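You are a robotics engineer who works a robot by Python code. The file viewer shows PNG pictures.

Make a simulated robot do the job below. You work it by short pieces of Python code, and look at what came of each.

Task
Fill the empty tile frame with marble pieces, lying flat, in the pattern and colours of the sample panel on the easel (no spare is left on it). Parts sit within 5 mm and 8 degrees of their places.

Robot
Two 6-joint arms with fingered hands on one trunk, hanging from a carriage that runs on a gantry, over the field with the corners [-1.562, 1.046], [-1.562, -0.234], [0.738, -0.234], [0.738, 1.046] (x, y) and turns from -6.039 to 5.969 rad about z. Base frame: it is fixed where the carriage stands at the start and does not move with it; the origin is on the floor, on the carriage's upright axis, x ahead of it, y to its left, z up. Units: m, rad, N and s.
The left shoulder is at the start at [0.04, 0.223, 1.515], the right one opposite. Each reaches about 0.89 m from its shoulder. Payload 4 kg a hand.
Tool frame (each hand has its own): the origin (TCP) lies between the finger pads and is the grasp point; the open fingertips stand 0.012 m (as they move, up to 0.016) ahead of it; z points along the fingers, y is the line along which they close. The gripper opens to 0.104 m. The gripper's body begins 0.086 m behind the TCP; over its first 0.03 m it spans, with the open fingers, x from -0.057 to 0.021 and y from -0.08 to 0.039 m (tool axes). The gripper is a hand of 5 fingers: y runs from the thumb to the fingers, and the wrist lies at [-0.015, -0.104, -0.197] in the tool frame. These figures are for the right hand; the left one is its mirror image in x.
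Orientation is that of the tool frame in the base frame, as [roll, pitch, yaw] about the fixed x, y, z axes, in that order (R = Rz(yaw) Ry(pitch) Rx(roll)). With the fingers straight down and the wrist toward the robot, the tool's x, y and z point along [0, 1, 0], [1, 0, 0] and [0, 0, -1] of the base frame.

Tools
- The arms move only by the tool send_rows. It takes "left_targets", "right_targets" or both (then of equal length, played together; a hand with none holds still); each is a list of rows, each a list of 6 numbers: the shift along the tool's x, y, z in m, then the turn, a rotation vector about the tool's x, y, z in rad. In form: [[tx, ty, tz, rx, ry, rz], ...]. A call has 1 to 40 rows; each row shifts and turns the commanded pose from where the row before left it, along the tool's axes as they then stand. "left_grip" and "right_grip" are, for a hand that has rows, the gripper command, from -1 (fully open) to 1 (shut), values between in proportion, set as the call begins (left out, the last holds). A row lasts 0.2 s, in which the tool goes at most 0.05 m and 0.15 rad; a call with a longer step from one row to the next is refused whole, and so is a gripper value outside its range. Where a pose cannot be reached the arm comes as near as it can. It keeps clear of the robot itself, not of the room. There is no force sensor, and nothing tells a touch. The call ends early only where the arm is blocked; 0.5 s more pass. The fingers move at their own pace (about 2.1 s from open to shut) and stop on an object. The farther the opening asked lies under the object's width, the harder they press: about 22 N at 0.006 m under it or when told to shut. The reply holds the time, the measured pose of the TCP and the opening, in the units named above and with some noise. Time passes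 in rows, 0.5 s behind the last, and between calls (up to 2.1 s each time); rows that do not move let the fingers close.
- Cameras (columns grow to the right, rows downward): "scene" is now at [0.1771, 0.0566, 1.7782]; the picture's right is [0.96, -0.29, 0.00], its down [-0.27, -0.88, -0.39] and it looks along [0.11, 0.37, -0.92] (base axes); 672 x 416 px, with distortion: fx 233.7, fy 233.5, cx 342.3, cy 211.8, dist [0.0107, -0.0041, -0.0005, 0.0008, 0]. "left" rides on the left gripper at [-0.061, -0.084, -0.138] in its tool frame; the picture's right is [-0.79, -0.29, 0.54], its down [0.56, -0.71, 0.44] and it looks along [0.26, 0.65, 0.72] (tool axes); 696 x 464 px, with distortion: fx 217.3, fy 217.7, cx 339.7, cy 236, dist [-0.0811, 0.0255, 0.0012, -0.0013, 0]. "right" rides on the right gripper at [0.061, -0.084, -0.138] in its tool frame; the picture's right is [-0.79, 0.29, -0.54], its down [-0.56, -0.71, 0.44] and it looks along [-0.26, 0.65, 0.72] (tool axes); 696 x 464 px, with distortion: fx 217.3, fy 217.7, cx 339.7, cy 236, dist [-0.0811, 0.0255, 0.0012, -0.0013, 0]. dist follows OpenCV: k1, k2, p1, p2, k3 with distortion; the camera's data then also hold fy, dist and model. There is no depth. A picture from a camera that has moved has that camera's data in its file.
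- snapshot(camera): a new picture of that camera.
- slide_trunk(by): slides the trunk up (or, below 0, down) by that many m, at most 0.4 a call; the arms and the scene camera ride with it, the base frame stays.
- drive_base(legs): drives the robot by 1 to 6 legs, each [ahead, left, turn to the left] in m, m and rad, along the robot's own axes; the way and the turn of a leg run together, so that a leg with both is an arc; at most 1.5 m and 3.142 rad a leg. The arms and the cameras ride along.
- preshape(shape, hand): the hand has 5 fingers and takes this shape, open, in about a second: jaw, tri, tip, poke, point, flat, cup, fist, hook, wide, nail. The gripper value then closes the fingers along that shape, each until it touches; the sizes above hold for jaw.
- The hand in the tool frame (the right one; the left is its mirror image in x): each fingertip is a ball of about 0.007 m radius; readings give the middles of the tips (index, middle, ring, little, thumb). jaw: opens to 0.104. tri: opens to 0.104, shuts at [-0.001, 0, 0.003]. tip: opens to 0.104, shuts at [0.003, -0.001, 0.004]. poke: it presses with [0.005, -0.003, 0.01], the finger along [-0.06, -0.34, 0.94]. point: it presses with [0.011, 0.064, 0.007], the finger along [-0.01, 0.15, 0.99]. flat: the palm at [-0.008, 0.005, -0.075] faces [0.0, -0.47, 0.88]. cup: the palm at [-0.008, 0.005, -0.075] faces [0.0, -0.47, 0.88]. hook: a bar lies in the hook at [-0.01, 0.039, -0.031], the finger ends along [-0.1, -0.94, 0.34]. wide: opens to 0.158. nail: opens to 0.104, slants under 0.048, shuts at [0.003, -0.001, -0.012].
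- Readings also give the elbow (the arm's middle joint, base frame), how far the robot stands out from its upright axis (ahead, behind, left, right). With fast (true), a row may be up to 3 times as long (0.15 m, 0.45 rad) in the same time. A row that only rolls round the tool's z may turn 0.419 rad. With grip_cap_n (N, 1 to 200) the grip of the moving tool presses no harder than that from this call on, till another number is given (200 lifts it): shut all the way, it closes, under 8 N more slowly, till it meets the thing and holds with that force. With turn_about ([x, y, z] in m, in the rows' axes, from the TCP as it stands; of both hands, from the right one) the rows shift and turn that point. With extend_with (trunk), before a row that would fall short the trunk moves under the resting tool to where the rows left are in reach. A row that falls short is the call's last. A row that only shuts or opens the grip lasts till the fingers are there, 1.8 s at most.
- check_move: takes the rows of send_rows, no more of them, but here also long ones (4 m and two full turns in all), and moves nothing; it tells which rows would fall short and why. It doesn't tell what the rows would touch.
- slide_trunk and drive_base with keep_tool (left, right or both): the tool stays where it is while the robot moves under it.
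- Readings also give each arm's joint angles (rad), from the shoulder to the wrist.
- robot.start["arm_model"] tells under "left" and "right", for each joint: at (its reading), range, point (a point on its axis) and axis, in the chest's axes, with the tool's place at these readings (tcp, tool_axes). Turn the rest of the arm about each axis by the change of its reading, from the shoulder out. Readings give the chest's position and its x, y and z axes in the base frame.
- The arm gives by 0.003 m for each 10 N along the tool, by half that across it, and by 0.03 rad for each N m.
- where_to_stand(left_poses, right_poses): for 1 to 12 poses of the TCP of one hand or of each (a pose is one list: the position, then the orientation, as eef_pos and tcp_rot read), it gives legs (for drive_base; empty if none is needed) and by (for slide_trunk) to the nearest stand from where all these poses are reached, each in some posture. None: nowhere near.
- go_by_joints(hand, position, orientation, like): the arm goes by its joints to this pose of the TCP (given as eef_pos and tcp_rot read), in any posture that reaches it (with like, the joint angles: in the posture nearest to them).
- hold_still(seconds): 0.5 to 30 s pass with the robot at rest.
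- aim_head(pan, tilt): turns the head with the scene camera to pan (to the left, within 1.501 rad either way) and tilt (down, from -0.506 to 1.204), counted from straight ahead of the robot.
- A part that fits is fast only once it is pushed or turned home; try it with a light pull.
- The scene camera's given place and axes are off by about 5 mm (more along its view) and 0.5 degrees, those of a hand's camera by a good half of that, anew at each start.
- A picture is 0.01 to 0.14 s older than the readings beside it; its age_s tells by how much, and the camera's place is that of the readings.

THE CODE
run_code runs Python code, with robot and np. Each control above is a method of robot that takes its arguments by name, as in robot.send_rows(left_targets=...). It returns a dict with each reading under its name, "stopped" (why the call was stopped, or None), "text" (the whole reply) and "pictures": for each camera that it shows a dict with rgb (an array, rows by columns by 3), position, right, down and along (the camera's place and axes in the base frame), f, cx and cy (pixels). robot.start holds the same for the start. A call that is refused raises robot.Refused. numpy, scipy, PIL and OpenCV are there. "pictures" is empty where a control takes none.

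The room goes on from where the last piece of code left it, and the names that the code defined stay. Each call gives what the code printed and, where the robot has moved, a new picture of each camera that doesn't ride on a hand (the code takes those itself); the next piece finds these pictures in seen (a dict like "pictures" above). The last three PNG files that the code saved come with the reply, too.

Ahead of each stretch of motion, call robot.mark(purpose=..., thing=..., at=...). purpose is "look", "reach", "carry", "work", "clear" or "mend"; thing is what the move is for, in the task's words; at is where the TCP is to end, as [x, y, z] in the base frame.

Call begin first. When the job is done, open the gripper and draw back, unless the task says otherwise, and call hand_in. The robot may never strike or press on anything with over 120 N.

Request:
begin()

```text
The code runs in /workdir/runs/start0.
clock: 0.0
left_eef_pos: [0.3179, 0.4204, 1.0528]
left_tcp_rot: [3.142, 0.001, 1.572]
left_grip_width: 0.1035
left_shape: jaw
left_fingertips: [[-0.0108, 0.0576, 0.0033], [0.0096, 0.0591, 0.0032], [0.0312, 0.0585, 0.0], [0.0551, 0.0549, -0.018], [-0.0004, -0.0597, 0.0019]]
left_joint angles: [-0.808, 1.028, 0.0, 2.145, 0.169, -0.641, 0.888]
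left_elbow: [-0.0685, 0.5182, 1.3689]
right_eef_pos: [0.5921, -0.4245, 1.1171]
right_tcp_rot: [3.141, -0.001, 1.572]
right_grip_width: 0.1034
right_shape: jaw
right_fingertips: [[0.0113, 0.0577, 0.003], [-0.0101, 0.0599, 0.0037], [-0.0304, 0.0598, 0.0], [-0.0546, 0.0552, -0.0181], [0.0, -0.0594, 0.0021]]
right_joint angles: [0.394, 0.407, 0.0, 1.524, 0.412, -1.278, -0.019]
right_elbow: [0.1871, -0.3597, 1.2335]
trunk travel left (down, up): [-0.688, 0.112]
robot x, y, heading: [-0.001, -0.0029, 0.004]
stands out: [0.668, 0.142, 0.598, 0.487]
chest position: [0.0003, -0.0003, 1.5133]
chest axes: [[1.0, 0.0, 0.0], [0.0, 1.0, 0.0], [0.0, 0.0, 1.0]]
head pan, tilt: [1.278, 1.175]
at 0 s; pictures: scene
```

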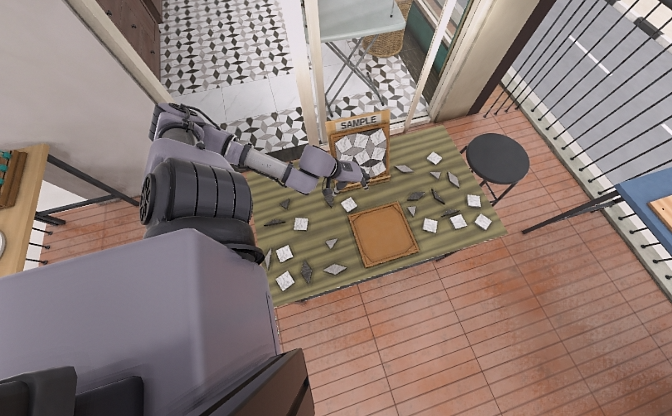

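```python
from PIL import Image
import cv2, json
print(robot.start.keys())
print(robot.start['text'])
print(json.dumps(robot.start['arm_model']))
s=robot.start['pictures']['scene']
print({k:v for k,v in s.items() if k!='rgb'})
def save(p,name,scale=1,box=None):
    im=Image.fromarray(p['rgb'] if isinstance(p,dict) else p)
    if box: im=im.crop(box)
    if scale!=1: im=im.resize((int(im.width*scale),int(im.height*scale)),Image.LANCZOS)
    im.save(name)
save(s,'a.png',4,(240,90,530,320))
l=robot.snapshot(camera='left')
print(l.keys())
pl=l['pictures']['left']
print({k:v for k,v in pl.items() if k!='rgb'})
save(pl,'b.png',2)
pr=robot.snapshot(camera='right')['pictures']['right']
save(pr,'c.png',1)
```

```text
dict_keys(['stopped', 'text', 'clock', 'left_eef_pos', 'left_tcp_rot', 'left_grip_width', 'left_shape', 'left_fingertips', 'left_joint angles', 'left_elbow', 'right_eef_pos', 'right_tcp_rot', 'right_grip_width', 'right_shape', 'right_fingertips', 'right_joint angles', 'right_elbow', 'trunk travel left (down, up)', 'robot x, y, heading', 'stands out', 'chest position', 'chest axes', 'head pan, tilt', 'pictures', 'arm_model'])
clock: 0.0
left_eef_pos: [0.3179, 0.4204, 1.0528]
left_tcp_rot: [3.142, 0.001, 1.572]
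left_grip_width: 0.1035
left_shape: jaw
left_fingertips: [[-0.0108, 0.0576, 0.0033], [0.0096, 0.0591, 0.0032], [0.0312, 0.0585, 0.0], [0.0551, 0.0549, -0.018], [-0.0004, -0.0597, 0.0019]]
left_joint angles: [-0.808, 1.028, 0.0, 2.145, 0.169, -0.641, 0.888]
left_elbow: [-0.0685, 0.5182, 1.3689]
right_eef_pos: [0.5921, -0.4245, 1.1171]
right_tcp_rot: [3.141, -0.001, 1.572]
right_grip_width: 0.1034
right_shape: jaw
right_fingertips: [[0.0113, 0.0577, 0.003], [-0.0101, 0.0599, 0.0037], [-0.0304, 0.0598, 0.0], [-0.0546, 0.0552, -0.0181], [0.0, -0.0594, 0.0021]]
right_joint angles: [0.394, 0.407, 0.0, 1.524, 0.412, -1.278, -0.019]
right_elbow: [0.1871, -0.3597, 1.2335]
trunk travel left (down, up): [-0.688, 0.112]
robot x, y, heading: [-0.001, -0.0029, 0.004]
stands out: [0.668, 0.142, 0.598, 0.487]
chest position: [0.0003, -0.0003, 1.5133]
chest axes: [[1.0, 0.0, 0.0], [0.0, 1.0, 0.0], [0.0, 0.0, 1.0]]
head pan, tilt: [1.278, 1.175]
{"left": {"at": [-0.80739, 1.02817, 0.0, 2.14431, 0.16912, -0.64106, 0.88907], "range": [[-1.15192, 2.96706], [-0.40143, 2.56563], [0.0, 0.0], [0.03491, 2.51327], [-2.86234, 2.86234], [-2.00713, 2.00713], [-3.00197, 3.00197]], "point": [[0.04, 0.1524, 0.0], [0.04, 0.223, 0.0], [0.0015, 0.3114, -0.0368], [-0.0675, 0.5177, -0.1447], [0.0118, 0.4935, -0.2065], [0.2151, 0.4353, -0.264], [0.2482, 0.4353, -0.308]], "axis": [[0.0, -1.0, 0.0], [0.6914, 0.0, -0.7225], [0.0, 0.0, 0.0], [-0.6187, -0.5165, -0.5921], [-0.7832, 0.4647, 0.4131], [-0.6202, -0.6301, -0.4672], [-0.6018, 0.0003, 0.7986]], "slides": [false, false, false, false, false, false, false], "tcp": [0.3196, 0.4203, -0.4613], "tool_axes": [[0.0003, 1.0, -0.0002], [1.0, -0.0003, 0.0], [0.0, -0.0002, -1.0]]}, "right": {"at": [0.39462, 0.40719, 0.0, 1.52437, 0.41207, -1.27706, -0.01937], "range":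 [[-1.15192, 2.96706], [-0.40143, 2.56563], [0.0, 0.0], [0.03491, 2.51327], [-2.86234, 2.86234], [-2.00713, 2.00713], [-3.00197, 3.00197]], "point": [[0.04, -0.1523, 0.0], [0.04, -0.223, 0.0], [0.0764, -0.2639, -0.0875], [0.1894, -0.3593, -0.2801], [0.2915, -0.3731, -0.2722], [0.4877, -0.4395, -0.2005], [0.5208, -0.4395, -0.2444]], "axis": [[0.0, -1.0, 0.0], [-0.9232, 0.0, -0.3844], [0.0, 0.0, 0.0], [-0.1522, -0.9182, 0.3656], [0.9386, -0.0184, 0.3446], [-0.0155, -0.9998, -0.0112], [0.6017, -0.0004, -0.7987]], "slides": [false, false, false, false, false, false, false], "tcp": [0.5921, -0.4246, -0.3978], "tool_axes": [[0.0, 1.0, -0.0005], [1.0, 0.0, -0.0001], [-0.0001, -0.0005, -1.0]]}}
{'position': array([0.1771, 0.0566, 1.7782]), 'right': array([ 0.9571, -0.2897,  0.    ]), 'down': array([-0.2673, -0.883 , -0.3858]), 'along': array([ 0.1118,  0.3693, -0.9226]), 'f': 233.7, 'cx': 342.3, 'cy': 211.8, 'fy': 233.5, 'dist': array([ 0.0107, -0.0041, -0.0005,  0.0008,  0.    ]), 'model': 'radial', 'age_s': 0.11}
dict_keys(['stopped', 'text', 'taken', 'pictures'])
{'position': array([0.2353, 0.359 , 1.191 ]), 'right': array([-0.2894, -0.7889, -0.5422]), 'down': array([-0.7055,  0.5586, -0.4362]), 'along': array([ 0.6469,  0.2562, -0.7182]), 'f': 217.3, 'cx': 339.7, 'cy': 236.0, 'fy': 217.7, 'dist': array([-0.0811,  0.0255,  0.0012, -0.0013,  0.    ]), 'model': 'radial', 'age_s': 0.092}
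at 0 s; pictures: a.png, b.png, c.png
```

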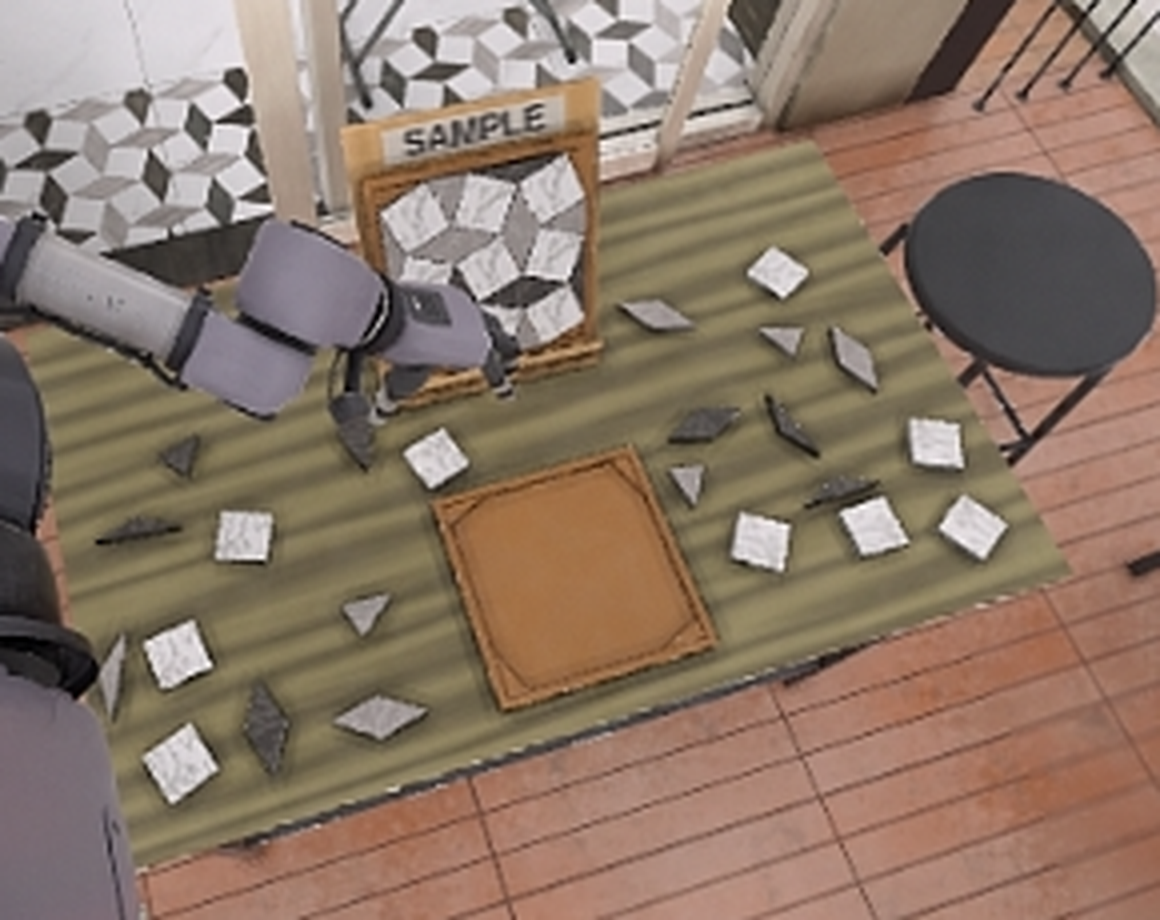

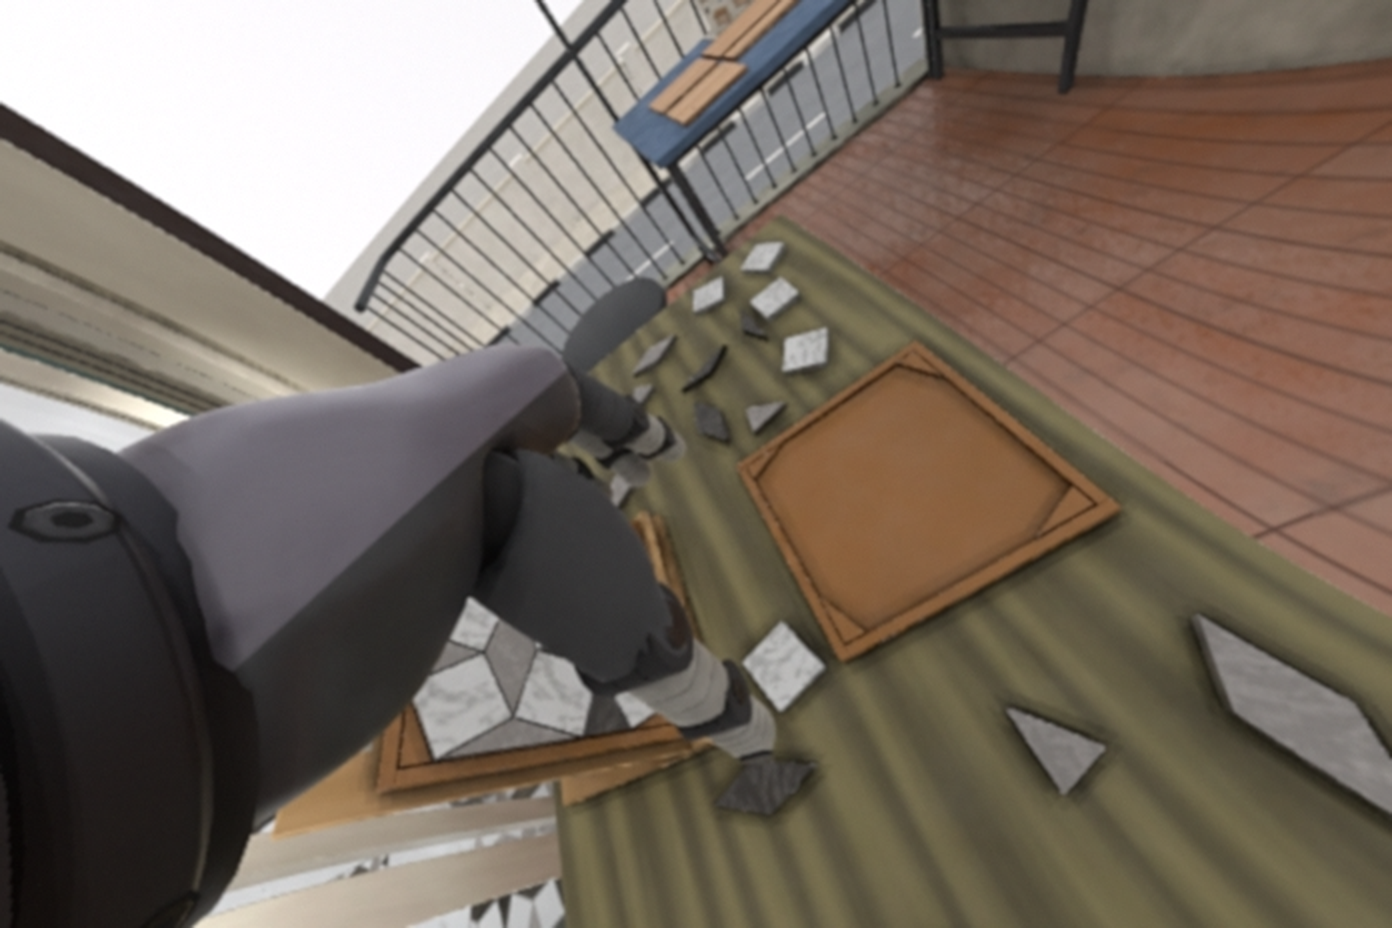

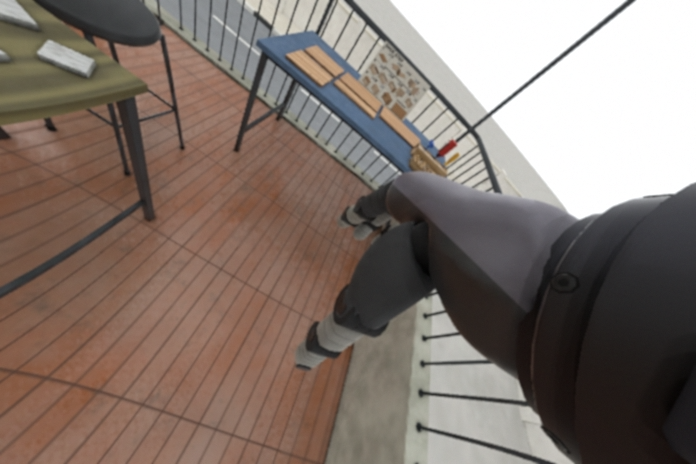

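```python
from scipy.spatial.transform import Rotation as Rot
def K(p): return np.array([[p['f'],0,p['cx']],[0,p['fy'],p['cy']],[0,0,1.]])
def Rc(p):
    R=np.array([p['right'],p['down'],p['along']],float)
    u,_,vt=np.linalg.svd(R); return u@vt
def rays(p,uv):
    uv=np.array(uv,float).reshape(-1,1,2)
    n=cv2.undistortPointsIter(uv,K(p),np.array(p['dist'],float),None,None,(3,100,1e-9)).reshape(-1,2)
    d=np.c_[n,np.ones(len(n))]@Rc(p)
    return d/np.linalg.norm(d,axis=1,keepdims=True)
def onz(p,uv,z):
    d=rays(p,uv); o=np.array(p['position'])
    return o+d*((z-o[2])/d[:,2])[:,None]
def proj(p,X):
    X=np.array(X,float).reshape(-1,3)
    c=(X-np.array(p['position']))@Rc(p).T
    x=c[:,0]/c[:,2]; y=c[:,1]/c[:,2]
    k1,k2,p1,p2,k3=p['dist']; r2=x*x+y*y
    f=1+k1*r2+k2*r2*r2+k3*r2**3
    xd=x*f+2*p1*x*y+p2*(r2+2*x*x); yd=y*f+p1*(r2+2*y*y)+2*p2*x*y
    return np.c_[p['f']*xd+p['cx'],p['fy']*yd+p['cy']]
def tri(obs):
    A=np.zeros((3,3));b=np.zeros(3);L=[]
    for p,uv in obs:
        d=rays(p,uv)[0];o=np.array(p['position']);M=np.eye(3)-np.outer(d,d);A+=M;b+=M@o;L.append((M,o))
    X=np.linalg.solve(A,b)
    return X,[float(np.linalg.norm(M@(X-o))) for M,o in L]
S0=s; L0=pl
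def sc(u,v): return (240+u/4-0.375,90+v/4-0.375)
def lc(u,v): return (u/2-0.25,v/2-0.25)
for a,b in [((432,499),(843,659)),((634,445),(738,467)),((718,644),(916,342)),((504,711),(1120,511)),((435,459),(783,665)),((761,541),(806,350)),((972,527),(763,257)),((366,612),(1058,746))]:
    print(tri([(S0,sc(*a)),(L0,lc(*b))]))
```

```text
(array([0.31400786, 0.42752519, 0.80366549]), [0.00047583108633368404, 0.00047583108633365064])
(array([0.5716816 , 0.43810319, 0.76414436]), [0.0012595594148548976, 0.0012595594148551226])
(array([0.56796403, 0.18773551, 0.76967116]), [0.0011525558902925408, 0.0011525558902924725])
(array([0.32023955, 0.18663654, 0.76592514]), [0.0001780499189614201, 0.00017804991896146343])
(array([0.33538471, 0.48141868, 0.78642726]), [0.0001664305459490671, 0.0001664305459491684])
(array([0.66335852, 0.28285249, 0.76846531]), [2.002703536545899e-05, 2.0027035365368945e-05])
(array([0.90441084, 0.22997818, 0.76460791]), [0.000759062878652104, 0.0007590628786521289])
(array([0.20909735, 0.33061408, 0.77701473]), [0.0004276943020349695, 0.00042769430203499153])
at 0 s; pictures: none, as the robot has not moved
```

```python
def ortho(p,x0,x1,y0,y1,z,res=0.001,grid=None):
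    xs=np.arange(x0,x1,res)+res/2; ys=np.arange(y1,y0,-res)-res/2
    X,Y=np.meshgrid(xs,ys)
    P=np.c_[X.ravel(),Y.ravel(),np.full(X.size,z)]
    uv=proj(p,P)
    c=(P-np.array(p['position']))@Rc(p).T
    bad=(c[:,2]<0.01)|((c[:,0]**2+c[:,1]**2)/c[:,2]**2>5.5)
    uv[bad]=-10
    uv=uv.reshape(*X.shape,2).astype(np.float32)
    im=cv2.remap(np.ascontiguousarray(p['rgb']),uv[...,0],uv[...,1],cv2.INTER_CUBIC)
    if grid:
        for x in np.arange(np.ceil(x0/grid)*grid,x1,grid):
            u=int((x-x0)/res); cv2.line(im,(u,0),(u,8),(255,0,0),1); cv2.putText(im,'%.2f'%x,(u-14,20),0,0.4,(255,255,0),1)
        for y in np.arange(np.ceil(y0/grid)*grid,y1,grid):
            v=int((y1-y)/res); cv2.line(im,(0,v),(8,v),(255,0,0),1); cv2.putText(im,'%.2f'%y,(10,v+4),0,0.4,(255,255,0),1)
    return im
save(ortho(S0,-0.15,1.1,0.05,0.95,0.765,0.001,0.1),'a.png')
save(ortho(L0,-0.15,1.1,0.05,0.95,0.765,0.001,0.1),'b.png')
```

```text
at 0 s; pictures: a.png, b.png
```

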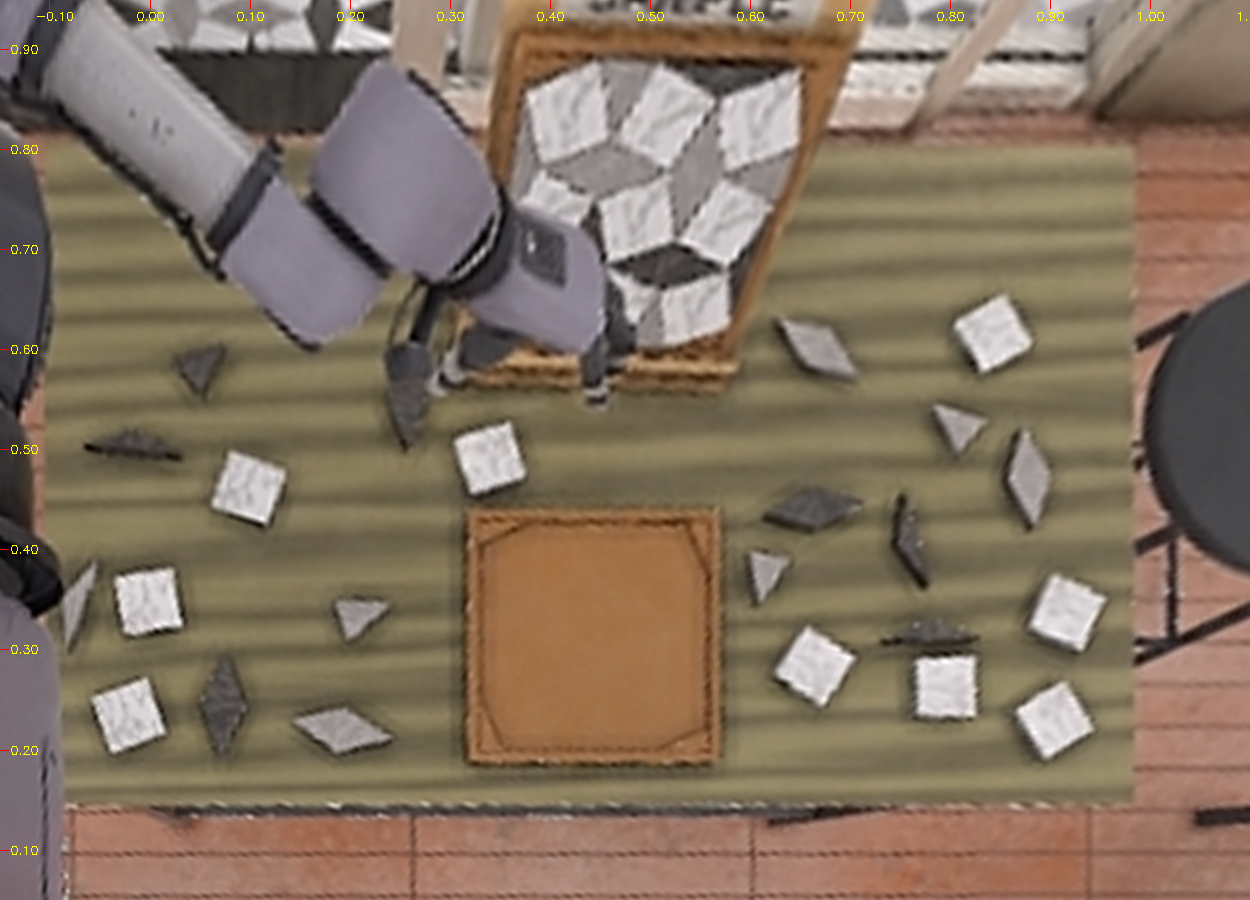

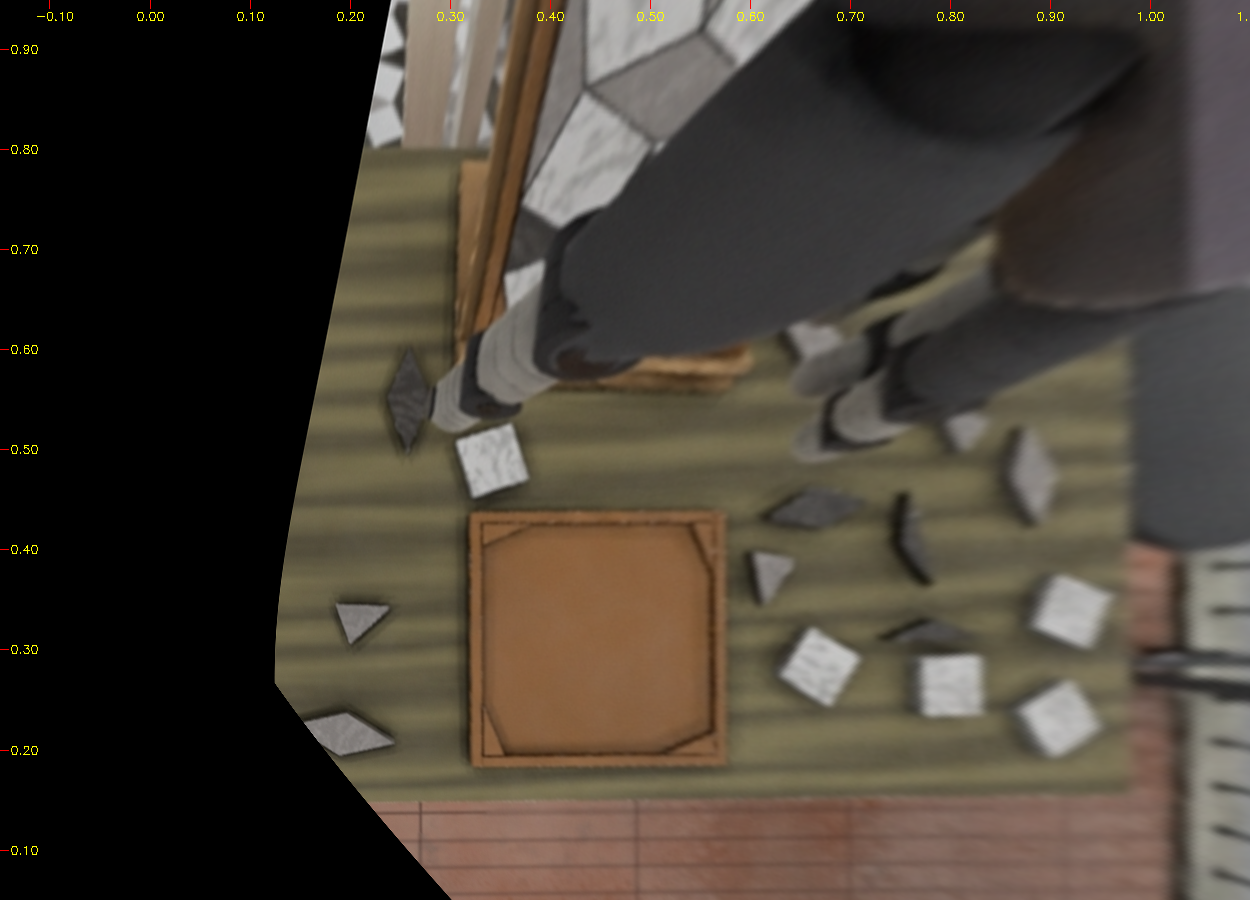

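```python
AM=robot.start['arm_model']
JI=[0,1,3,4,5,6]
def rodr(a,t):
    a=np.array(a,float);a/=np.linalg.norm(a);Kx=np.array([[0,-a[2],a[1]],[a[2],0,-a[0]],[-a[1],a[0],0]])
    return np.eye(3)+np.sin(t)*Kx+(1-np.cos(t))*Kx@Kx
def fk(h,q,full=False):
    m=AM[h];R=np.eye(3);t=np.zeros(3);ax=[];pt=[]
    for k,i in enumerate(JI):
        a=np.array(m['axis'][i]);p=np.array(m['point'][i])
        ax.append(R@a);pt.append(R@p+t)
        Ri=rodr(a,q[k]-m['at'][i])
        t=t+R@(p-Ri@p);R=R@Ri
    P=R@np.array(m['tcp'])+t;Rt=R@np.array(m['tool_axes']).T
    if full: return P,Rt,np.array(ax),np.array(pt)
    return P,Rt
def lim(h): 
    r=np.array(AM[h]['range'])[JI]; return r[:,0],r[:,1]
def ik(h,P,R,q0,it=60):
    q=np.array(q0,float);lo,hi=lim(h)
    for _ in range(it):
        p,r,ax,pt=fk(h,q,True)
        e=np.r_[P-p,0.3*Rot.from_matrix(R@r.T).as_rotvec()]
        if np.linalg.norm(e)<2e-4: break
        J=np.r_[np.cross(ax,p-pt).T,0.3*ax.T]
        dq=J.T@np.linalg.solve(J@J.T+1e-4*np.eye(6),e)
        dq*=min(1,0.3/np.abs(dq).max())
        q=np.clip(q+dq,lo,hi)
    return q,np.linalg.norm(e),np.linalg.svd(J)[1][-1] if 'J' in dir() else 1
def Rdown(psi):
    # psi: direction of tool y (thumb->fingers) in the horizontal plane
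    y=np.array([np.cos(psi),np.sin(psi),0]);z=np.array([0,0,-1.]);return np.c_[np.cross(y,z),y,z]
q0={h:np.array(AM[h]['at'])[JI] for h in AM}
for h in AM:
    P,R,ax,pt=fk(h,q0[h],True); print(h,P,np.linalg.norm(pt[2]-pt[1]),np.linalg.norm(pt[4]-pt[2]))
def yawrange(h,P):
    q=q0[h].copy();p0,_=fk(h,q)
    for a in np.linspace(0,1,8)[1:]:
        q,e,sv=ik(h,p0+(P-p0)*a,Rdown(0),q)
    if e>1e-3: return None
    out=[]
    for sg in (-1,1):
        qq=q.copy();last=0
        for d in range(10,200,10):
            qn,e,sv=ik(h,P,Rdown(np.radians(sg*d)),qq,25)
            if e>1e-3 or np.abs(qn-qq).max()>0.6: break
            qq=qn;last=d
        out.append(sg*last)
    return out
import time;t0=time.time()
for dz in (-0.45,-0.55,-0.65):
  for ahead in (0.3,0.4,0.5,0.6):
    print(dz,ahead,[yawrange('right',np.array([ahead,y,dz])) for y in (0.1,0,-0.1,-0.3,-0.5)])
print(time.time()-t0)
print(onz(S0,[(483,116),(540,170),(595,215),(640,260)],0.0), onz(S0,[(617,185),(660,235)],0.75))
```

```text
left [ 0.3196  0.4203 -0.4613] 0.3454597371619449 0.3176240072790469
right [ 0.5921 -0.4246 -0.3978] 0.34547656939364213 0.3189844667064527
-0.45 0.3 [None, None, None, [-110, 120], None]
-0.45 0.4 [None, None, None, [-110, 100], [-120, 110]]
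-0.45 0.5 [None, None, None, [-120, 100], [-160, 90]]
-0.45 0.6 [None, None, [0, 110], [-120, 90], [-110, 40]]
-0.55 0.3 [None, None, None, [-130, 120], [-140, 130]]
-0.55 0.4 [None, None, None, [-140, 120], [-190, 140]]
-0.55 0.5 [None, None, None, [-160, 130], [-130, 60]]
-0.55 0.6 [None, None, [-60, 80], [-90, 60], [-70, 10]]
-0.65 0.3 [None, None, None, [-170, 170], [-190, 140]]
-0.65 0.4 [None, None, [0, 170], [-160, 160], [-140, 50]]
-0.65 0.5 [None, None, [-70, 90], [-100, 70], [-80, 20]]
-0.65 0.6 [None, None, [-10, 30], [-40, 20], None]
4.992156744003296
[[ 2.02018388e+00  1.34830811e+00  0.00000000e+00]
 [ 2.18098143e+00  6.45185861e-01  0.00000000e+00]
 [ 2.34851414e+00  1.45556721e-01 -2.22044605e-16]
 [ 2.42186075e+00 -2.59042597e-01  0.00000000e+00]] [[ 1.64641959  0.21090676  0.75      ]
 [ 1.64800547 -0.05992991  0.75      ]]
at 0 s; pictures: none, as the robot has not moved
```

```python
# analytic-ish IK: wrist centre by first three joints, then wrist
def wristinfo(h):
    P,R,ax,pt=fk(h,q0[h],True)
    A=np.zeros((3,3));b=np.zeros(3)
    for k in (3,4,5):
        M=np.eye(3)-np.outer(ax[k],ax[k]);A+=M;b+=M@pt[k]
    W=np.linalg.solve(A,b)
    return W,R.T@(W-P),[np.linalg.norm(np.cross(ax[k],W-pt[k])) for k in (3,4,5)],R.T@ax[5], [ax[3]@ax[4],ax[4]@ax[5]]
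print(wristinfo('right'),wristinfo('left'))
P,R,ax,pt=fk('right',np.zeros(6),True);print(P,R,ax,pt,sep='\n')
def reach(h,P,psi,seeds):
    for sd in seeds:
        q,e,sv=ik(h,P,Rdown(psi),sd,40)
        if e<1e-3: return q,sv
    return None,0
t0=time.time()
seed=ik('right',np.array([0.45,-0.3,-0.55]),Rdown(0),q0['right'])[0];print(seed)
for dz in (-0.5,-0.6):
  print('dz',dz)
  for ahead in (0.2,0.3,0.4,0.5,0.6):
    row=[]
    for y in (0.0,-0.1,-0.2,-0.3,-0.45,-0.6,-0.7):
        st=''
        for d in range(-150,181,30):
            sd=seed.copy(); sd[5]=np.clip(seed[5]-np.radians(d)*0.8,-2.8,2.8)
            sd2=seed.copy(); sd2[5]=np.clip(seed[5]+np.radians(d)*0.8,-2.8,2.8)
            q,sv=reach('right',np.array([ahead,y,dz]),np.radians(d),[sd,sd2])
            st+=('.' if q is None else ('0' if d==0 else '#'))
        row.append(st)
    print(ahead,' '.join(row))
print(time.time()-t0)
```

```text
(array([ 0.48820354, -0.40822232, -0.20014812]), array([ 0.01627885, -0.10391622, -0.19764967]), [np.float64(0.03126326425891599), np.float64(1.870048616692721e-05), np.float64(0.03126073965236741)], array([-6.5000000e-07,  6.0177987e-01,  7.9864003e-01]), [np.float64(-1.1499999999999983e-05), np.float64(1.90099999999987e-05)]) (array([ 0.19568402,  0.41560077, -0.27864017]), array([-0.00477294, -0.12391457, -0.18265889]), [np.float64(0.03127156279407371), np.float64(2.8327588994190126e-05), np.float64(0.03126882934882084)], array([-4.0260000e-05, -6.0180009e-01, -7.9860006e-01]), [np.float64(-6.714999999999742e-05), np.float64(-5.858999999998207e-05)])
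[ 0.00460232 -0.27059874 -0.87342267]
[[-1.76107175e-04  7.98577170e-01 -6.01892493e-01]
 [ 1.00000011e+00  1.06780357e-04 -1.50981694e-04]
 [-5.63303323e-05 -6.01892434e-01 -7.98577275e-01]]
[[ 0.00000000e+00 -1.00000000e+00  0.00000000e+00]
 [-1.00003080e+00  0.00000000e+00  7.50288784e-05]
 [ 2.55992693e-05 -9.99959719e-01  7.68407271e-07]
 [-1.24717776e-04 -2.64926893e-05 -1.00002883e+00]
 [ 1.24526083e-04 -9.99982856e-01  3.79756096e-05]
 [-1.27652313e-04 -5.70018129e-05 -9.99982360e-01]]
[[ 0.04       -0.1523      0.        ]
 [ 0.04       -0.223       0.        ]
 [ 0.07022889 -0.22300691 -0.34415153]
 [ 0.03996865 -0.22302754 -0.44295223]
 [ 0.03996078 -0.28557917 -0.65302741]
 [ 0.03997567 -0.28555989 -0.70800758]]
[-0.10414877  0.09179284  1.74256446  0.0803334  -0.99191834  0.01874109]
dz -0.5
0.2 ............ ............ ......###... .####0####.. .####...###. ###....####. ##.....#...#
0.3 ............ ........#... .....0###... .####0####.. .####0####.. #####.####.. #####.#.....
0.4 ............ .......##... .....0###... .####0###... .####0###... #####0##.... .####0......
0.5 ........###. #.....###### .####0####.. .####0####.. #####0###... .####0#..... ..###.......
0.6 .......##... .....0###... ..###0###... ..###0##.... ..###0#..... ...##....... ............
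dz -0.6
0.2 ............ .......###.. .....0####.. #####0####.. #####0#####. #####0####.# #####0......
0.3 ............ .......####. #...#0####.. #####0####.. #####0#####. #####0##...# .####0......
0.4 ........##.. ......###### #####0#####. #####0#####. #####0####.# .####0#..... ..###.......
0.5 .......##... .....0####.. .####0###... .####0###... .####0##.... ...##0...... ............
0.6 ......#..... ....#0##.... ...##0##.... ...##0#..... ...##0...... ............ ............
16.614152431488037
at 0 s; pictures: none, as the robot has not moved
```

```python
def rodv(a,t):
    a=np.array(a,float);a/=np.linalg.norm(a);Kx=np.array([[0,-a[2],a[1]],[a[2],0,-a[0]],[-a[1],a[0],0]])
    return np.eye(3)+np.sin(t)[:,None,None]*Kx+(1-np.cos(t))[:,None,None]*(Kx@Kx)
def fkv(h,Q):
    m=AM[h];n=len(Q);R=np.tile(np.eye(3),(n,1,1));t=np.zeros((n,3));ax=[];pt=[]
    for k,i in enumerate(JI):
        a=np.array(m['axis'][i]);p=np.array(m['point'][i])
        ax.append(R@a);pt.append(R@p+t)
        Ri=rodv(a,Q[:,k]-m['at'][i])
        t=t+np.einsum('nij,nj->ni',R,p-Ri@p);R=R@Ri
    return R@np.array(m['tcp'])+t,R@np.array(m['tool_axes']).T,np.stack(ax,1),np.stack(pt,1)
def ikv(h,P,R,Q,it=30,lo=None,hi=None):
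    Q=Q.copy();l0,h0=lim(h);lo=l0 if lo is None else lo;hi=h0 if hi is None else hi
    for _ in range(it):
        p,r,ax,pt=fkv(h,Q)
        e=np.c_[P-p,0.3*Rot.from_matrix(R@r.transpose(0,2,1)).as_rotvec()]
        J=np.concatenate([np.cross(ax,p[:,None]-pt),0.3*ax],2).transpose(0,2,1)
        dq=np.einsum('nji,nj->ni',J,np.linalg.solve(J@J.transpose(0,2,1)+1e-4*np.eye(6),e[...,None])[...,0])
        dq*=np.minimum(1,0.3/(np.abs(dq).max(1)+1e-9))[:,None]
        Q=np.clip(Q+dq,lo,hi)
    return Q,np.linalg.norm(e,axis=1),np.linalg.svd(J,compute_uv=False)[:,-1]
lo,hi=lim('left');lo=lo+0.06;hi=hi-0.06;hi[4]=-0.15
xs=np.arange(-0.25,0.66,0.1);ys=np.array([0.2,0.3,0.4,0.5,0.6,0.7]);ps=np.arange(-180,180,20)
t0=time.time()
for dz in (-0.45,-0.55,-0.63):
    G=np.array([(x,y,p) for x in xs for y in ys for p in ps])
    P=np.c_[G[:,:2],np.full(len(G),dz)];R=np.array([Rdown(np.radians(p)) for p in G[:,2]])
    ok=np.zeros(len(G),bool)
    for sg in (-1,0,1):
        Q=np.tile([-0.3,0.4,1.7,0,-0.9,0.],(len(G),1));Q[:,5]=sg*2.0
        Q,e,sv=ikv('left',P,R,Q,40,lo,hi); ok|=(e<1e-3)&(sv>0.02)
    ok=ok.reshape(len(xs),len(ys),len(ps))
    print('dz',dz,ys)
    for i,x in enumerate(xs):
        print('%5.2f'%x,' '.join(''.join(('0' if p==0 else '#') if o else '.' for o,p in zip(ok[i,j],ps)) for j in range(len(ys))))
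print(time.time()-t0)
```

```text
dz -0.45 [0.2 0.3 0.4 0.5 0.6 0.7]
-0.25 .................. .................. .................. .................. .................. ..................
-0.15 .................. .................. .................. .................. .................. ..................
-0.05 .................. .................. .................. .................. .................. ..................
 0.05 .................. .................. ...............#.. .................. .................. ....##............
 0.15 .................. ..##.......#...... .#..........###... .................. .................. ..#####...........
 0.25 ....##............ ...######0##...... ..###.....#####... ..##.........##... ...###.........#.. ......##.......###
 0.35 .....####......... ....#####0#####... ....#####0#####... ....###....####... ....####....####.. .......##0..######
 0.45 .....####0........ ....#####0#####... ....#####0#####... ....#####0######.. ......###0######## .........0######..
 0.55 ....#####0##..##.. ....#####0######.# ....#####0#######. ......###0######.. ........#0#####... ..........###.....
 0.65 ......###0####.... ......###0####.... .......##0####.... ........#0###..... .................. ..................
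dz -0.55 [0.2 0.3 0.4 0.5 0.6 0.7]
-0.25 .................. .................. .................. .................. .................. ..................
-0.15 .................. .................. .................. .................. .................. ..................
-0.05 ..#............... .#..............## #...............#. .................. .................. ..................
 0.05 ...###............ ..###........####. ####.........####. ###...........###. .#####..........#. #...............##
 0.15 ...######......... ...######0#######. ..####....######.. .######.....#####. .######......##### ##.....##...######
 0.25 ....#####0........ ...######0######.. ...######0######.. ..#######0######.. ..#######..####### ........#0.#######
 0.35 ....#####0........ ....#####0######.. ...######0######.. ...######0#######. #.....###0######## .........0#######.
 0.45 ...######0#....##. ...######0#######. ..#######0######## .....####0#######. ........#0######.. ..........####....
 0.55 ....#####0#####... .....####0######.. ......###0#####... ........#0#####... ..........###..... ..................
 0.65 .......##0##...... ........#0###..... .........0##...... .................. .................. ..................
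dz -0.63 [0.2 0.3 0.4 0.5 0.6 0.7]
-0.25 .................. .................. .................. .................. .##............... #..............###
-0.15 ..#............... .#...............# .................. .######........... .................# #...........######
-0.05 .####............. .####.........#### .####.........#### .######.......###. ...#####......#### ##..........#.####
 0.05 .########0##...... .########.######## .#######..######## .#######...####### ..######....###### #............#####
 0.15 ..#######0#....... ..#######0######## .########0######## .#######...####### #..######0..###### .........0#.######
 0.25 ...######0#......# ..#######0######## ..#######0######## ..#######0######## #......##0######## ..........#######.
 0.35 .########0##....## ..#######0######## ..#######0######## #....####0######## ........#0#######. ..........#####...
 0.45 ...######0######.. ....#####0#######. .....####0#######. .......##0######.. .........0####.... ..................
 0.55 ......###0###..... ......###0####.... ........#0####.... .........0###..... .................. ..................
 0.65 .................. .................. .................. .................. .................. ..................
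5.179360389709473
at 0 s; pictures: none, as the robot has not moved
```

```python
xs=np.arange(-0.15,0.751,0.03);ys=np.arange(0.06,0.841,0.03);ps=np.arange(-180,180,15)
G=np.array([(x,y,p) for x in xs for y in ys for p in ps])
RR=np.tile(np.array([Rdown(np.radians(p)) for p in ps]),(len(xs)*len(ys),1,1))
TAB={}
t0=time.time()
def table(dz):
    P=np.c_[G[:,:2],np.full(len(G),dz)];ok=np.zeros(len(G),bool)
    for sg in (0,-1,1):
        idx=np.where(~ok)[0]
        Q=np.tile([-0.3,0.4,1.7,0,-0.9,0.],(len(idx),1));Q[:,5]=sg*2.0
        Q,e,sv=ikv('left',P[idx],RR[idx],Q,22,lo,hi); ok[idx]=(e<1e-3)&(sv>0.02)
    return ok.reshape(len(xs),len(ys),len(ps))
for dz in (-0.57,-0.5):
    TAB[dz]=table(dz); print(time.time()-t0)
```

```text
8.933860540390015
18.531392335891724
at 0 s; pictures: none, as the robot has not moved
```

```python
T=TAB[-0.57]&TAB[-0.5]
def nyaw(stand,pts):
    x,y,hd=stand;c,s_=np.cos(hd),np.sin(hd)
    d=np.array(pts)-[x,y];a=d[:,0]*c+d[:,1]*s_;l=-d[:,0]*s_+d[:,1]*c
    i=np.round((a-xs[0])/0.03).astype(int);j=np.round((l-ys[0])/0.03).astype(int)
    okk=(i>=0)&(i<len(xs))&(j>=0)&(j<len(ys))
    return np.where(okk,T[np.clip(i,0,len(xs)-1),np.clip(j,0,len(ys)-1)].sum(1)*15,0)
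Lp=[(0.34,0.491),(0.098,0.461),(-0.002,0.348),(-0.022,0.235),(0.193,0.22),(0.073,0.245),(0.208,0.333),(0.05,0.583),(-0.015,0.503),(-0.072,0.343)]
Rp=[(0.665,0.283),(0.795,0.263),(0.904,0.23),(0.917,0.337),(0.842,0.615),(0.878,0.47),(0.663,0.44),(0.616,0.377),(0.809,0.523),(0.757,0.408),(0.78,0.316)]
Fp=[(0.4465+i*0.085,0.311+j*0.085) for i in(-1,0,1) for j in (-1,0,1)]
for nm,pp in (('L',Lp),('R',Rp)):
    res=[]
    for x in np.arange(-0.3,0.74,0.04):
        for y in np.arange(-0.23,0.01,0.04):
            for hd in np.radians(np.arange(-30,91,10)):
                a=nyaw((x,y,hd),pp);b=nyaw((x,y,hd),Fp)
                res.append((np.minimum(a,150).sum()+np.minimum(b,180).sum(),round(x,2),round(y,2),round(np.degrees(hd)),a,b))
    res.sort(key=lambda r:-r[0])
    for r in res[:6]: print(nm,r)
```

```text
L (np.int64(2685), np.float64(0.22), np.float64(-0.23), 40, array([105, 210, 165,  75, 240, 135, 240, 105, 150,  75]), array([240, 240, 210, 165, 255, 165, 120, 150, 120]))
L (np.int64(2685), np.float64(0.22), np.float64(-0.19), 40, array([165, 240, 150,  60, 255, 150, 240, 135, 150,  60]), array([165, 240, 240, 120, 240, 210, 105, 150, 120]))
L (np.int64(2685), np.float64(0.26), np.float64(-0.23), 40, array([150, 210, 150,   0, 210, 105, 240,  90, 120,  60]), array([240, 240, 240, 240, 240, 195, 165, 180, 135]))
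L (np.int64(2655), np.float64(0.02), np.float64(-0.11), 20, array([195, 195, 120, 120, 135, 225, 225, 150, 150,  60]), array([150, 240, 240, 165, 210, 165, 105, 120,  75]))
L (np.int64(2640), np.float64(0.3), np.float64(-0.23), 50, array([150, 210, 180, 120, 240, 165, 225,  30, 120, 105]), array([165, 240, 240, 120, 240, 165, 105, 150, 120]))
L (np.int64(2625), np.float64(0.02), np.float64(-0.15), 20, array([180, 165, 105,  90, 240, 180, 240, 150, 135,  60]), array([240, 240, 210, 210, 165, 135, 135, 120,  60]))
R (np.int64(2685), np.float64(0.58), np.float64(-0.19), 40, array([240, 150, 105, 135,   0,  75, 240, 240,  90, 240, 240]), array([ 90, 105, 165, 150, 165, 165, 255, 210, 255]))
R (np.int64(2670), np.float64(0.62), np.float64(-0.19), 50, array([240, 105,  75,  75,   0,  75, 240, 240,  75, 210, 165]), array([105, 150, 180, 180, 195, 255, 255, 240, 240]))
R (np.int64(2670), np.float64(0.66), np.float64(-0.23), 50, array([225, 150, 105, 135,   0,   0, 210, 240,  45, 195, 255]), array([105, 165, 165, 150, 195, 240, 240, 240, 225]))
R (np.int64(2655), np.float64(0.5), np.float64(-0.15), 30, array([240, 150, 105, 150,   0, 105, 240, 225, 120, 240, 240]), array([ 75,  75, 120, 150, 150, 165, 225, 240, 240]))
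R (np.int64(2640), np.float64(0.66), np.float64(-0.19), 50, array([240,  90,  75, 120,   0,  75, 240, 240, 105, 255, 240]), array([ 75, 150, 165, 150, 165, 195, 255, 240, 240]))
R (np.int64(2625), np.float64(0.7), np.float64(-0.23), 50, array([225, 240, 105, 180,   0,  75, 225, 240,  15, 195, 240]), array([ 45, 165, 165, 120, 165, 210, 180, 210, 225]))
at 0 s; pictures: none, as the robot has not moved
```

```python
def show(r,keys=('stopped','clock','left_eef_pos','left_tcp_rot','left_grip_width','left_fingertips','left_joint angles','robot x, y, heading','chest position')):
    for k in keys:
        if k in r: print(k,r[k])
def arc(cur,tgt):
    w=tgt[2]-cur[2];d=np.array(tgt[:2])-np.array(cur[:2]);a=-(cur[2]+w/2)
    k=np.sinc(w/2/np.pi);v=np.array([[np.cos(a),-np.sin(a)],[np.sin(a),np.cos(a)]])@d/k
    return [float(v[0]),float(v[1]),float(w)]
robot.mark(purpose='reach',thing='marble pieces left of the frame',at=[0.214,0.326,1.053])
r=robot.drive_base(legs=[arc((0,0,0),(0.24,-0.2,np.radians(40)))]);show(r)
r=robot.aim_head(pan=0.55,tilt=1.05);print(r['text'])
L1=robot.snapshot(camera='left')['pictures']['left'];save(L1,'a.png',2)
S1=robot.snapshot(camera='scene')['pictures']['scene'];save(ortho(S1,-0.15,1.1,0.05,1.1,0.765,0.001,0.1),'b.png')
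```

```text
stopped None
clock 2.5
left_eef_pos [0.2132, 0.3317, 1.054]
left_tcp_rot [3.141, 0.0, 2.273]
left_grip_width 0.1039
left_fingertips [[-0.0108, 0.0576, 0.0033], [0.0096, 0.0591, 0.0032], [0.0312, 0.0585, 0.0], [0.0551, 0.0549, -0.018], [-0.0004, -0.0597, 0.0019]]
left_joint angles [-0.808, 1.028, 0.0, 2.145, 0.169, -0.641, 0.888]
robot x, y, heading [0.2426, -0.1978, 0.7]
chest position [0.2411, -0.196, 1.5159]
clock: 4.0
left_eef_pos: [0.2132, 0.3315, 1.054]
left_tcp_rot: [3.141, 0.0, 2.275]
left_grip_width: 0.1039
left_shape: jaw
left_fingertips: [[-0.0108, 0.0576, 0.0033], [0.0096, 0.0591, 0.0032], [0.0312, 0.0585, 0.0], [0.0551, 0.0549, -0.018], [-0.0004, -0.0597, 0.0019]]
left_joint angles: [-0.808, 1.028, 0.0, 2.145, 0.169, -0.641, 0.888]
left_elbow: [-0.1476, 0.1549, 1.3706]
right_eef_pos: [0.9684, -0.137, 1.1157]
right_tcp_rot: [3.141, 0.001, 2.273]
right_grip_width: 0.1037
right_shape: jaw
right_fingertips: [[0.0113, 0.0577, 0.003], [-0.0101, 0.0599, 0.0037], [-0.0304, 0.0598, 0.0], [-0.0546, 0.0552, -0.0181], [0.0, -0.0594, 0.0021]]
right_joint angles: [0.394, 0.407, 0.0, 1.524, 0.412, -1.278, -0.019]
right_elbow: [0.6191, -0.3473, 1.236]
trunk travel left (down, up): [-0.688, 0.112]
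robot x, y, heading: [0.243, -0.198, 0.701]
stands out: [0.668, 0.142, 0.598, 0.487]
chest position: [0.2414, -0.1962, 1.5159]
chest axes: [[0.763, 0.6464, 0.0], [-0.6464, 0.763, 0.0], [0.0, 0.0, 1.0]]
head pan, tilt: [0.55, 1.051]
at 4 s; pictures: scene, a.png, b.png
```

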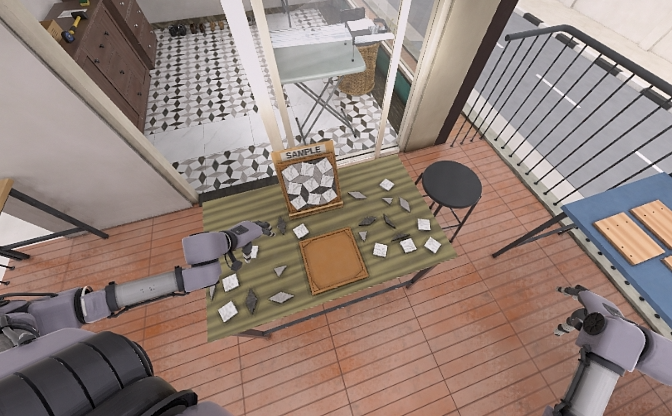

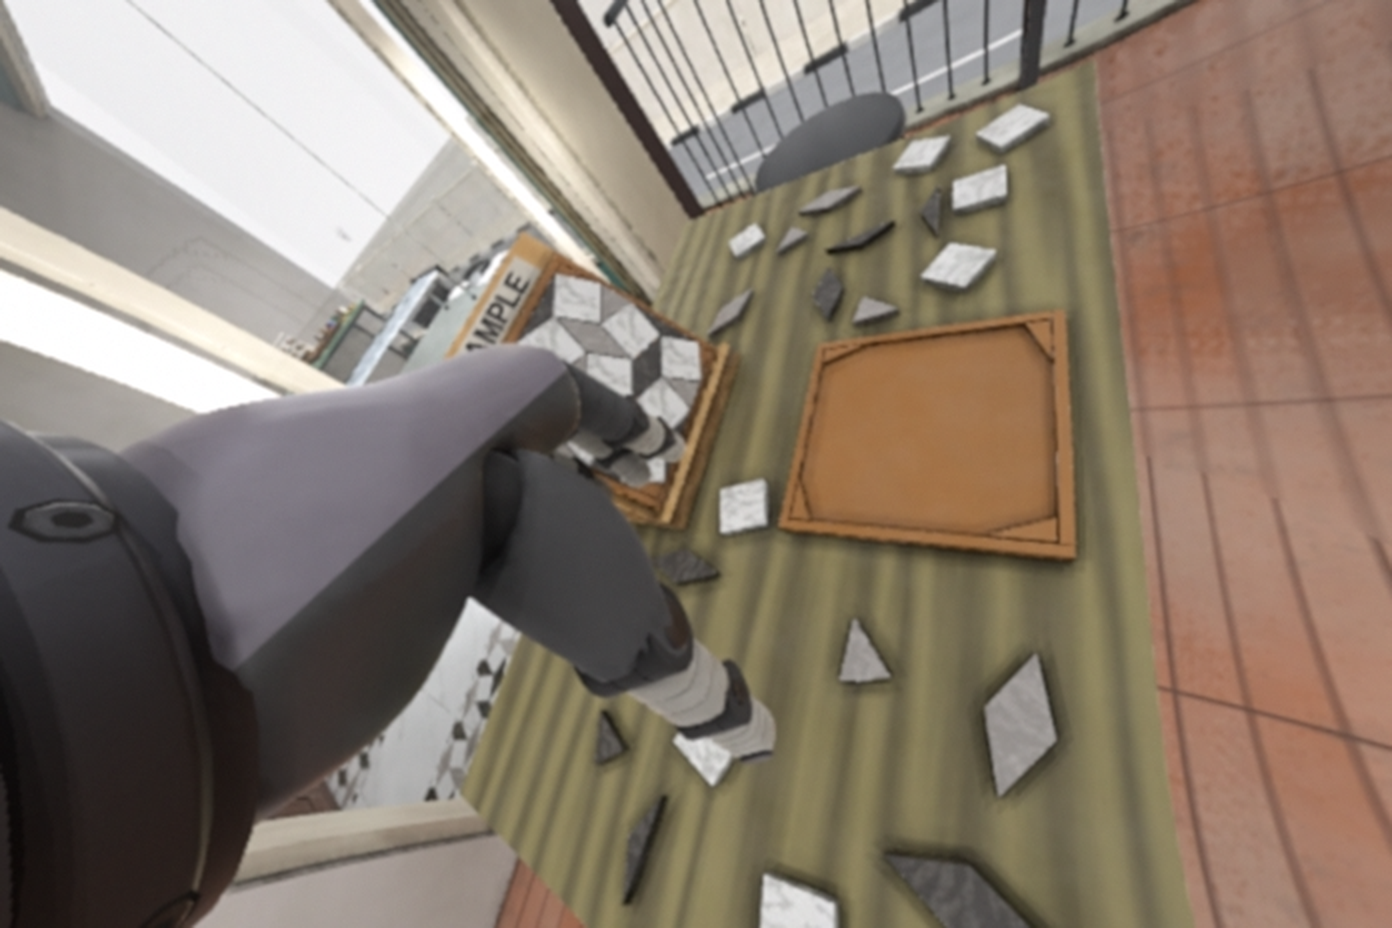

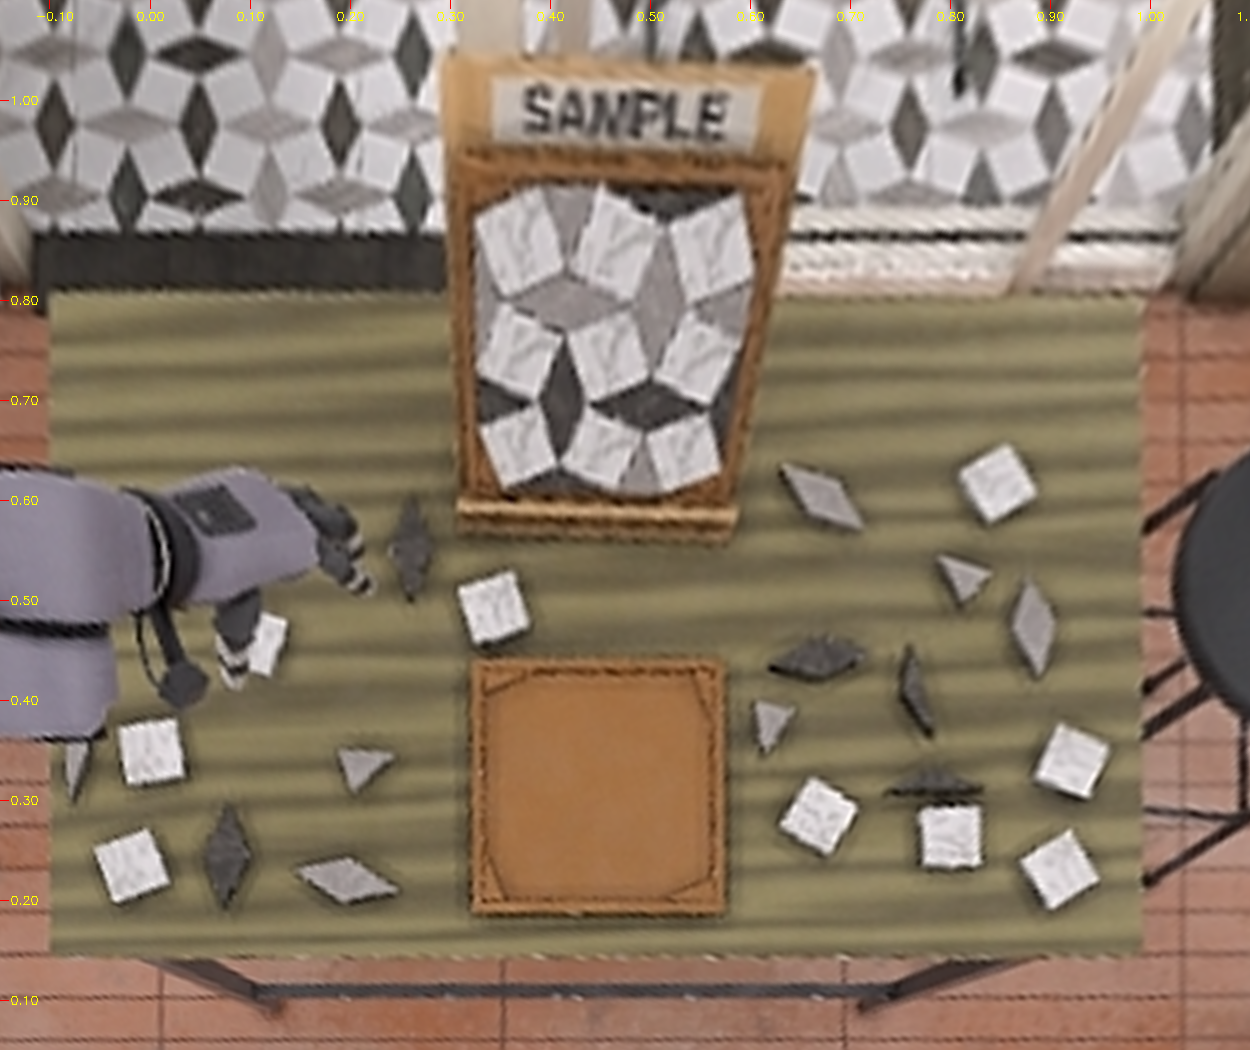

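```python
t0=time.time()
ps_=[robot.snapshot(camera='left') for i in range(5)]
print(time.time()-t0)
print(ps_[0]['text'],ps_[0]['taken'])
for p in ps_:
    p=p['pictures']['left'];print(p['position'],p['right'],p['along'],p['age_s'],p['rgb'].mean())
a=np.array([p['pictures']['left']['rgb'] for p in ps_]).astype(float);print(a.std(0).mean())
print(r['left_eef_pos'])
```

```text
3.311988353729248
taken 
[0.1889 0.23   1.1902] [ 0.2893 -0.788  -0.5435] [ 0.3262  0.615  -0.7179] 0.075 123.06941451149426
[0.1889 0.23   1.1902] [ 0.2893 -0.788  -0.5435] [ 0.3262  0.615  -0.7179] 0.075 123.84466759974897
[0.1889 0.23   1.1902] [ 0.2893 -0.788  -0.5435] [ 0.3262  0.615  -0.7179] 0.075 126.70508818866429
[0.1889 0.23   1.1902] [ 0.2893 -0.788  -0.5435] [ 0.3262  0.615  -0.7179] 0.075 137.9597783723081
[0.1889 0.23   1.1902] [ 0.2893 -0.788  -0.5435] [ 0.3262  0.615  -0.7179] 0.075 129.8436116891267
5.464265290091633
[0.2132, 0.3315, 1.054]
at 4 s; pictures: none, as the robot has not moved
```

```python
def snap(cam='left',n=4):
    ims=[];p=None
    for i in range(n):
        p=robot.snapshot(camera=cam)['pictures'][cam];ims.append(p['rgb'].astype(np.float32))
    m=np.mean([i.mean() for i in ims])
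    p=dict(p);p['f32']=np.mean([i*m/i.mean() for i in ims],0);p['rgb']=np.clip(p['f32']+0.5,0,255).astype(np.uint8)
    return p
L1=snap('left',6);S1=snap('scene',6);R1=r
robot.mark(purpose='reach',thing='white square marble piece',at=[0.213,0.331,0.884])
r=robot.slide_trunk(by=-0.17);show(r)
r=robot.preshape(shape='tri',hand='left');show(r)
L2=snap('left',6);S2=snap('scene',6);R2=r
print(L2['position'],S2['position'])
save(L2,'a.png',2)
save(ortho(L2,0.0,0.7,0.1,0.65,0.765,0.0005,0.05),'b.png')
```

```text
stopped None
clock 6.6
left_eef_pos [0.2128, 0.3319, 0.8839]
left_tcp_rot [3.141, 0.0, 2.273]
left_grip_width 0.1039
left_fingertips [[-0.0108, 0.0576, 0.0033], [0.0096, 0.0591, 0.0032], [0.0312, 0.0585, 0.0], [0.0551, 0.0549, -0.018], [-0.0004, -0.0597, 0.0019]]
left_joint angles [-0.801, 1.016, 0.0, 2.143, 0.176, -0.646, 0.871]
robot x, y, heading [0.2431, -0.1981, 0.701]
chest position [0.2405, -0.1964, 1.347]
stopped None
clock 7.5
left_eef_pos [0.2126, 0.3322, 0.8839]
left_tcp_rot [3.141, 0.0, 2.275]
left_grip_width 0.104
left_fingertips [[-0.0108, 0.0576, 0.0033], [0.0096, 0.0591, 0.0032], [0.0264, -0.0071, -0.0504], [0.0424, -0.0118, -0.0544], [-0.0004, -0.0597, 0.0019]]
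left_joint angles [-0.799, 1.016, 0.0, 2.143, 0.176, -0.646, 0.871]
robot x, y, heading [0.243, -0.198, 0.701]
chest position [0.2403, -0.1962, 1.3469]
[0.1895 0.2304 1.0212] [ 0.3848 -0.0278  1.6173]
at 8 s; pictures: scene, a.png, b.png
```

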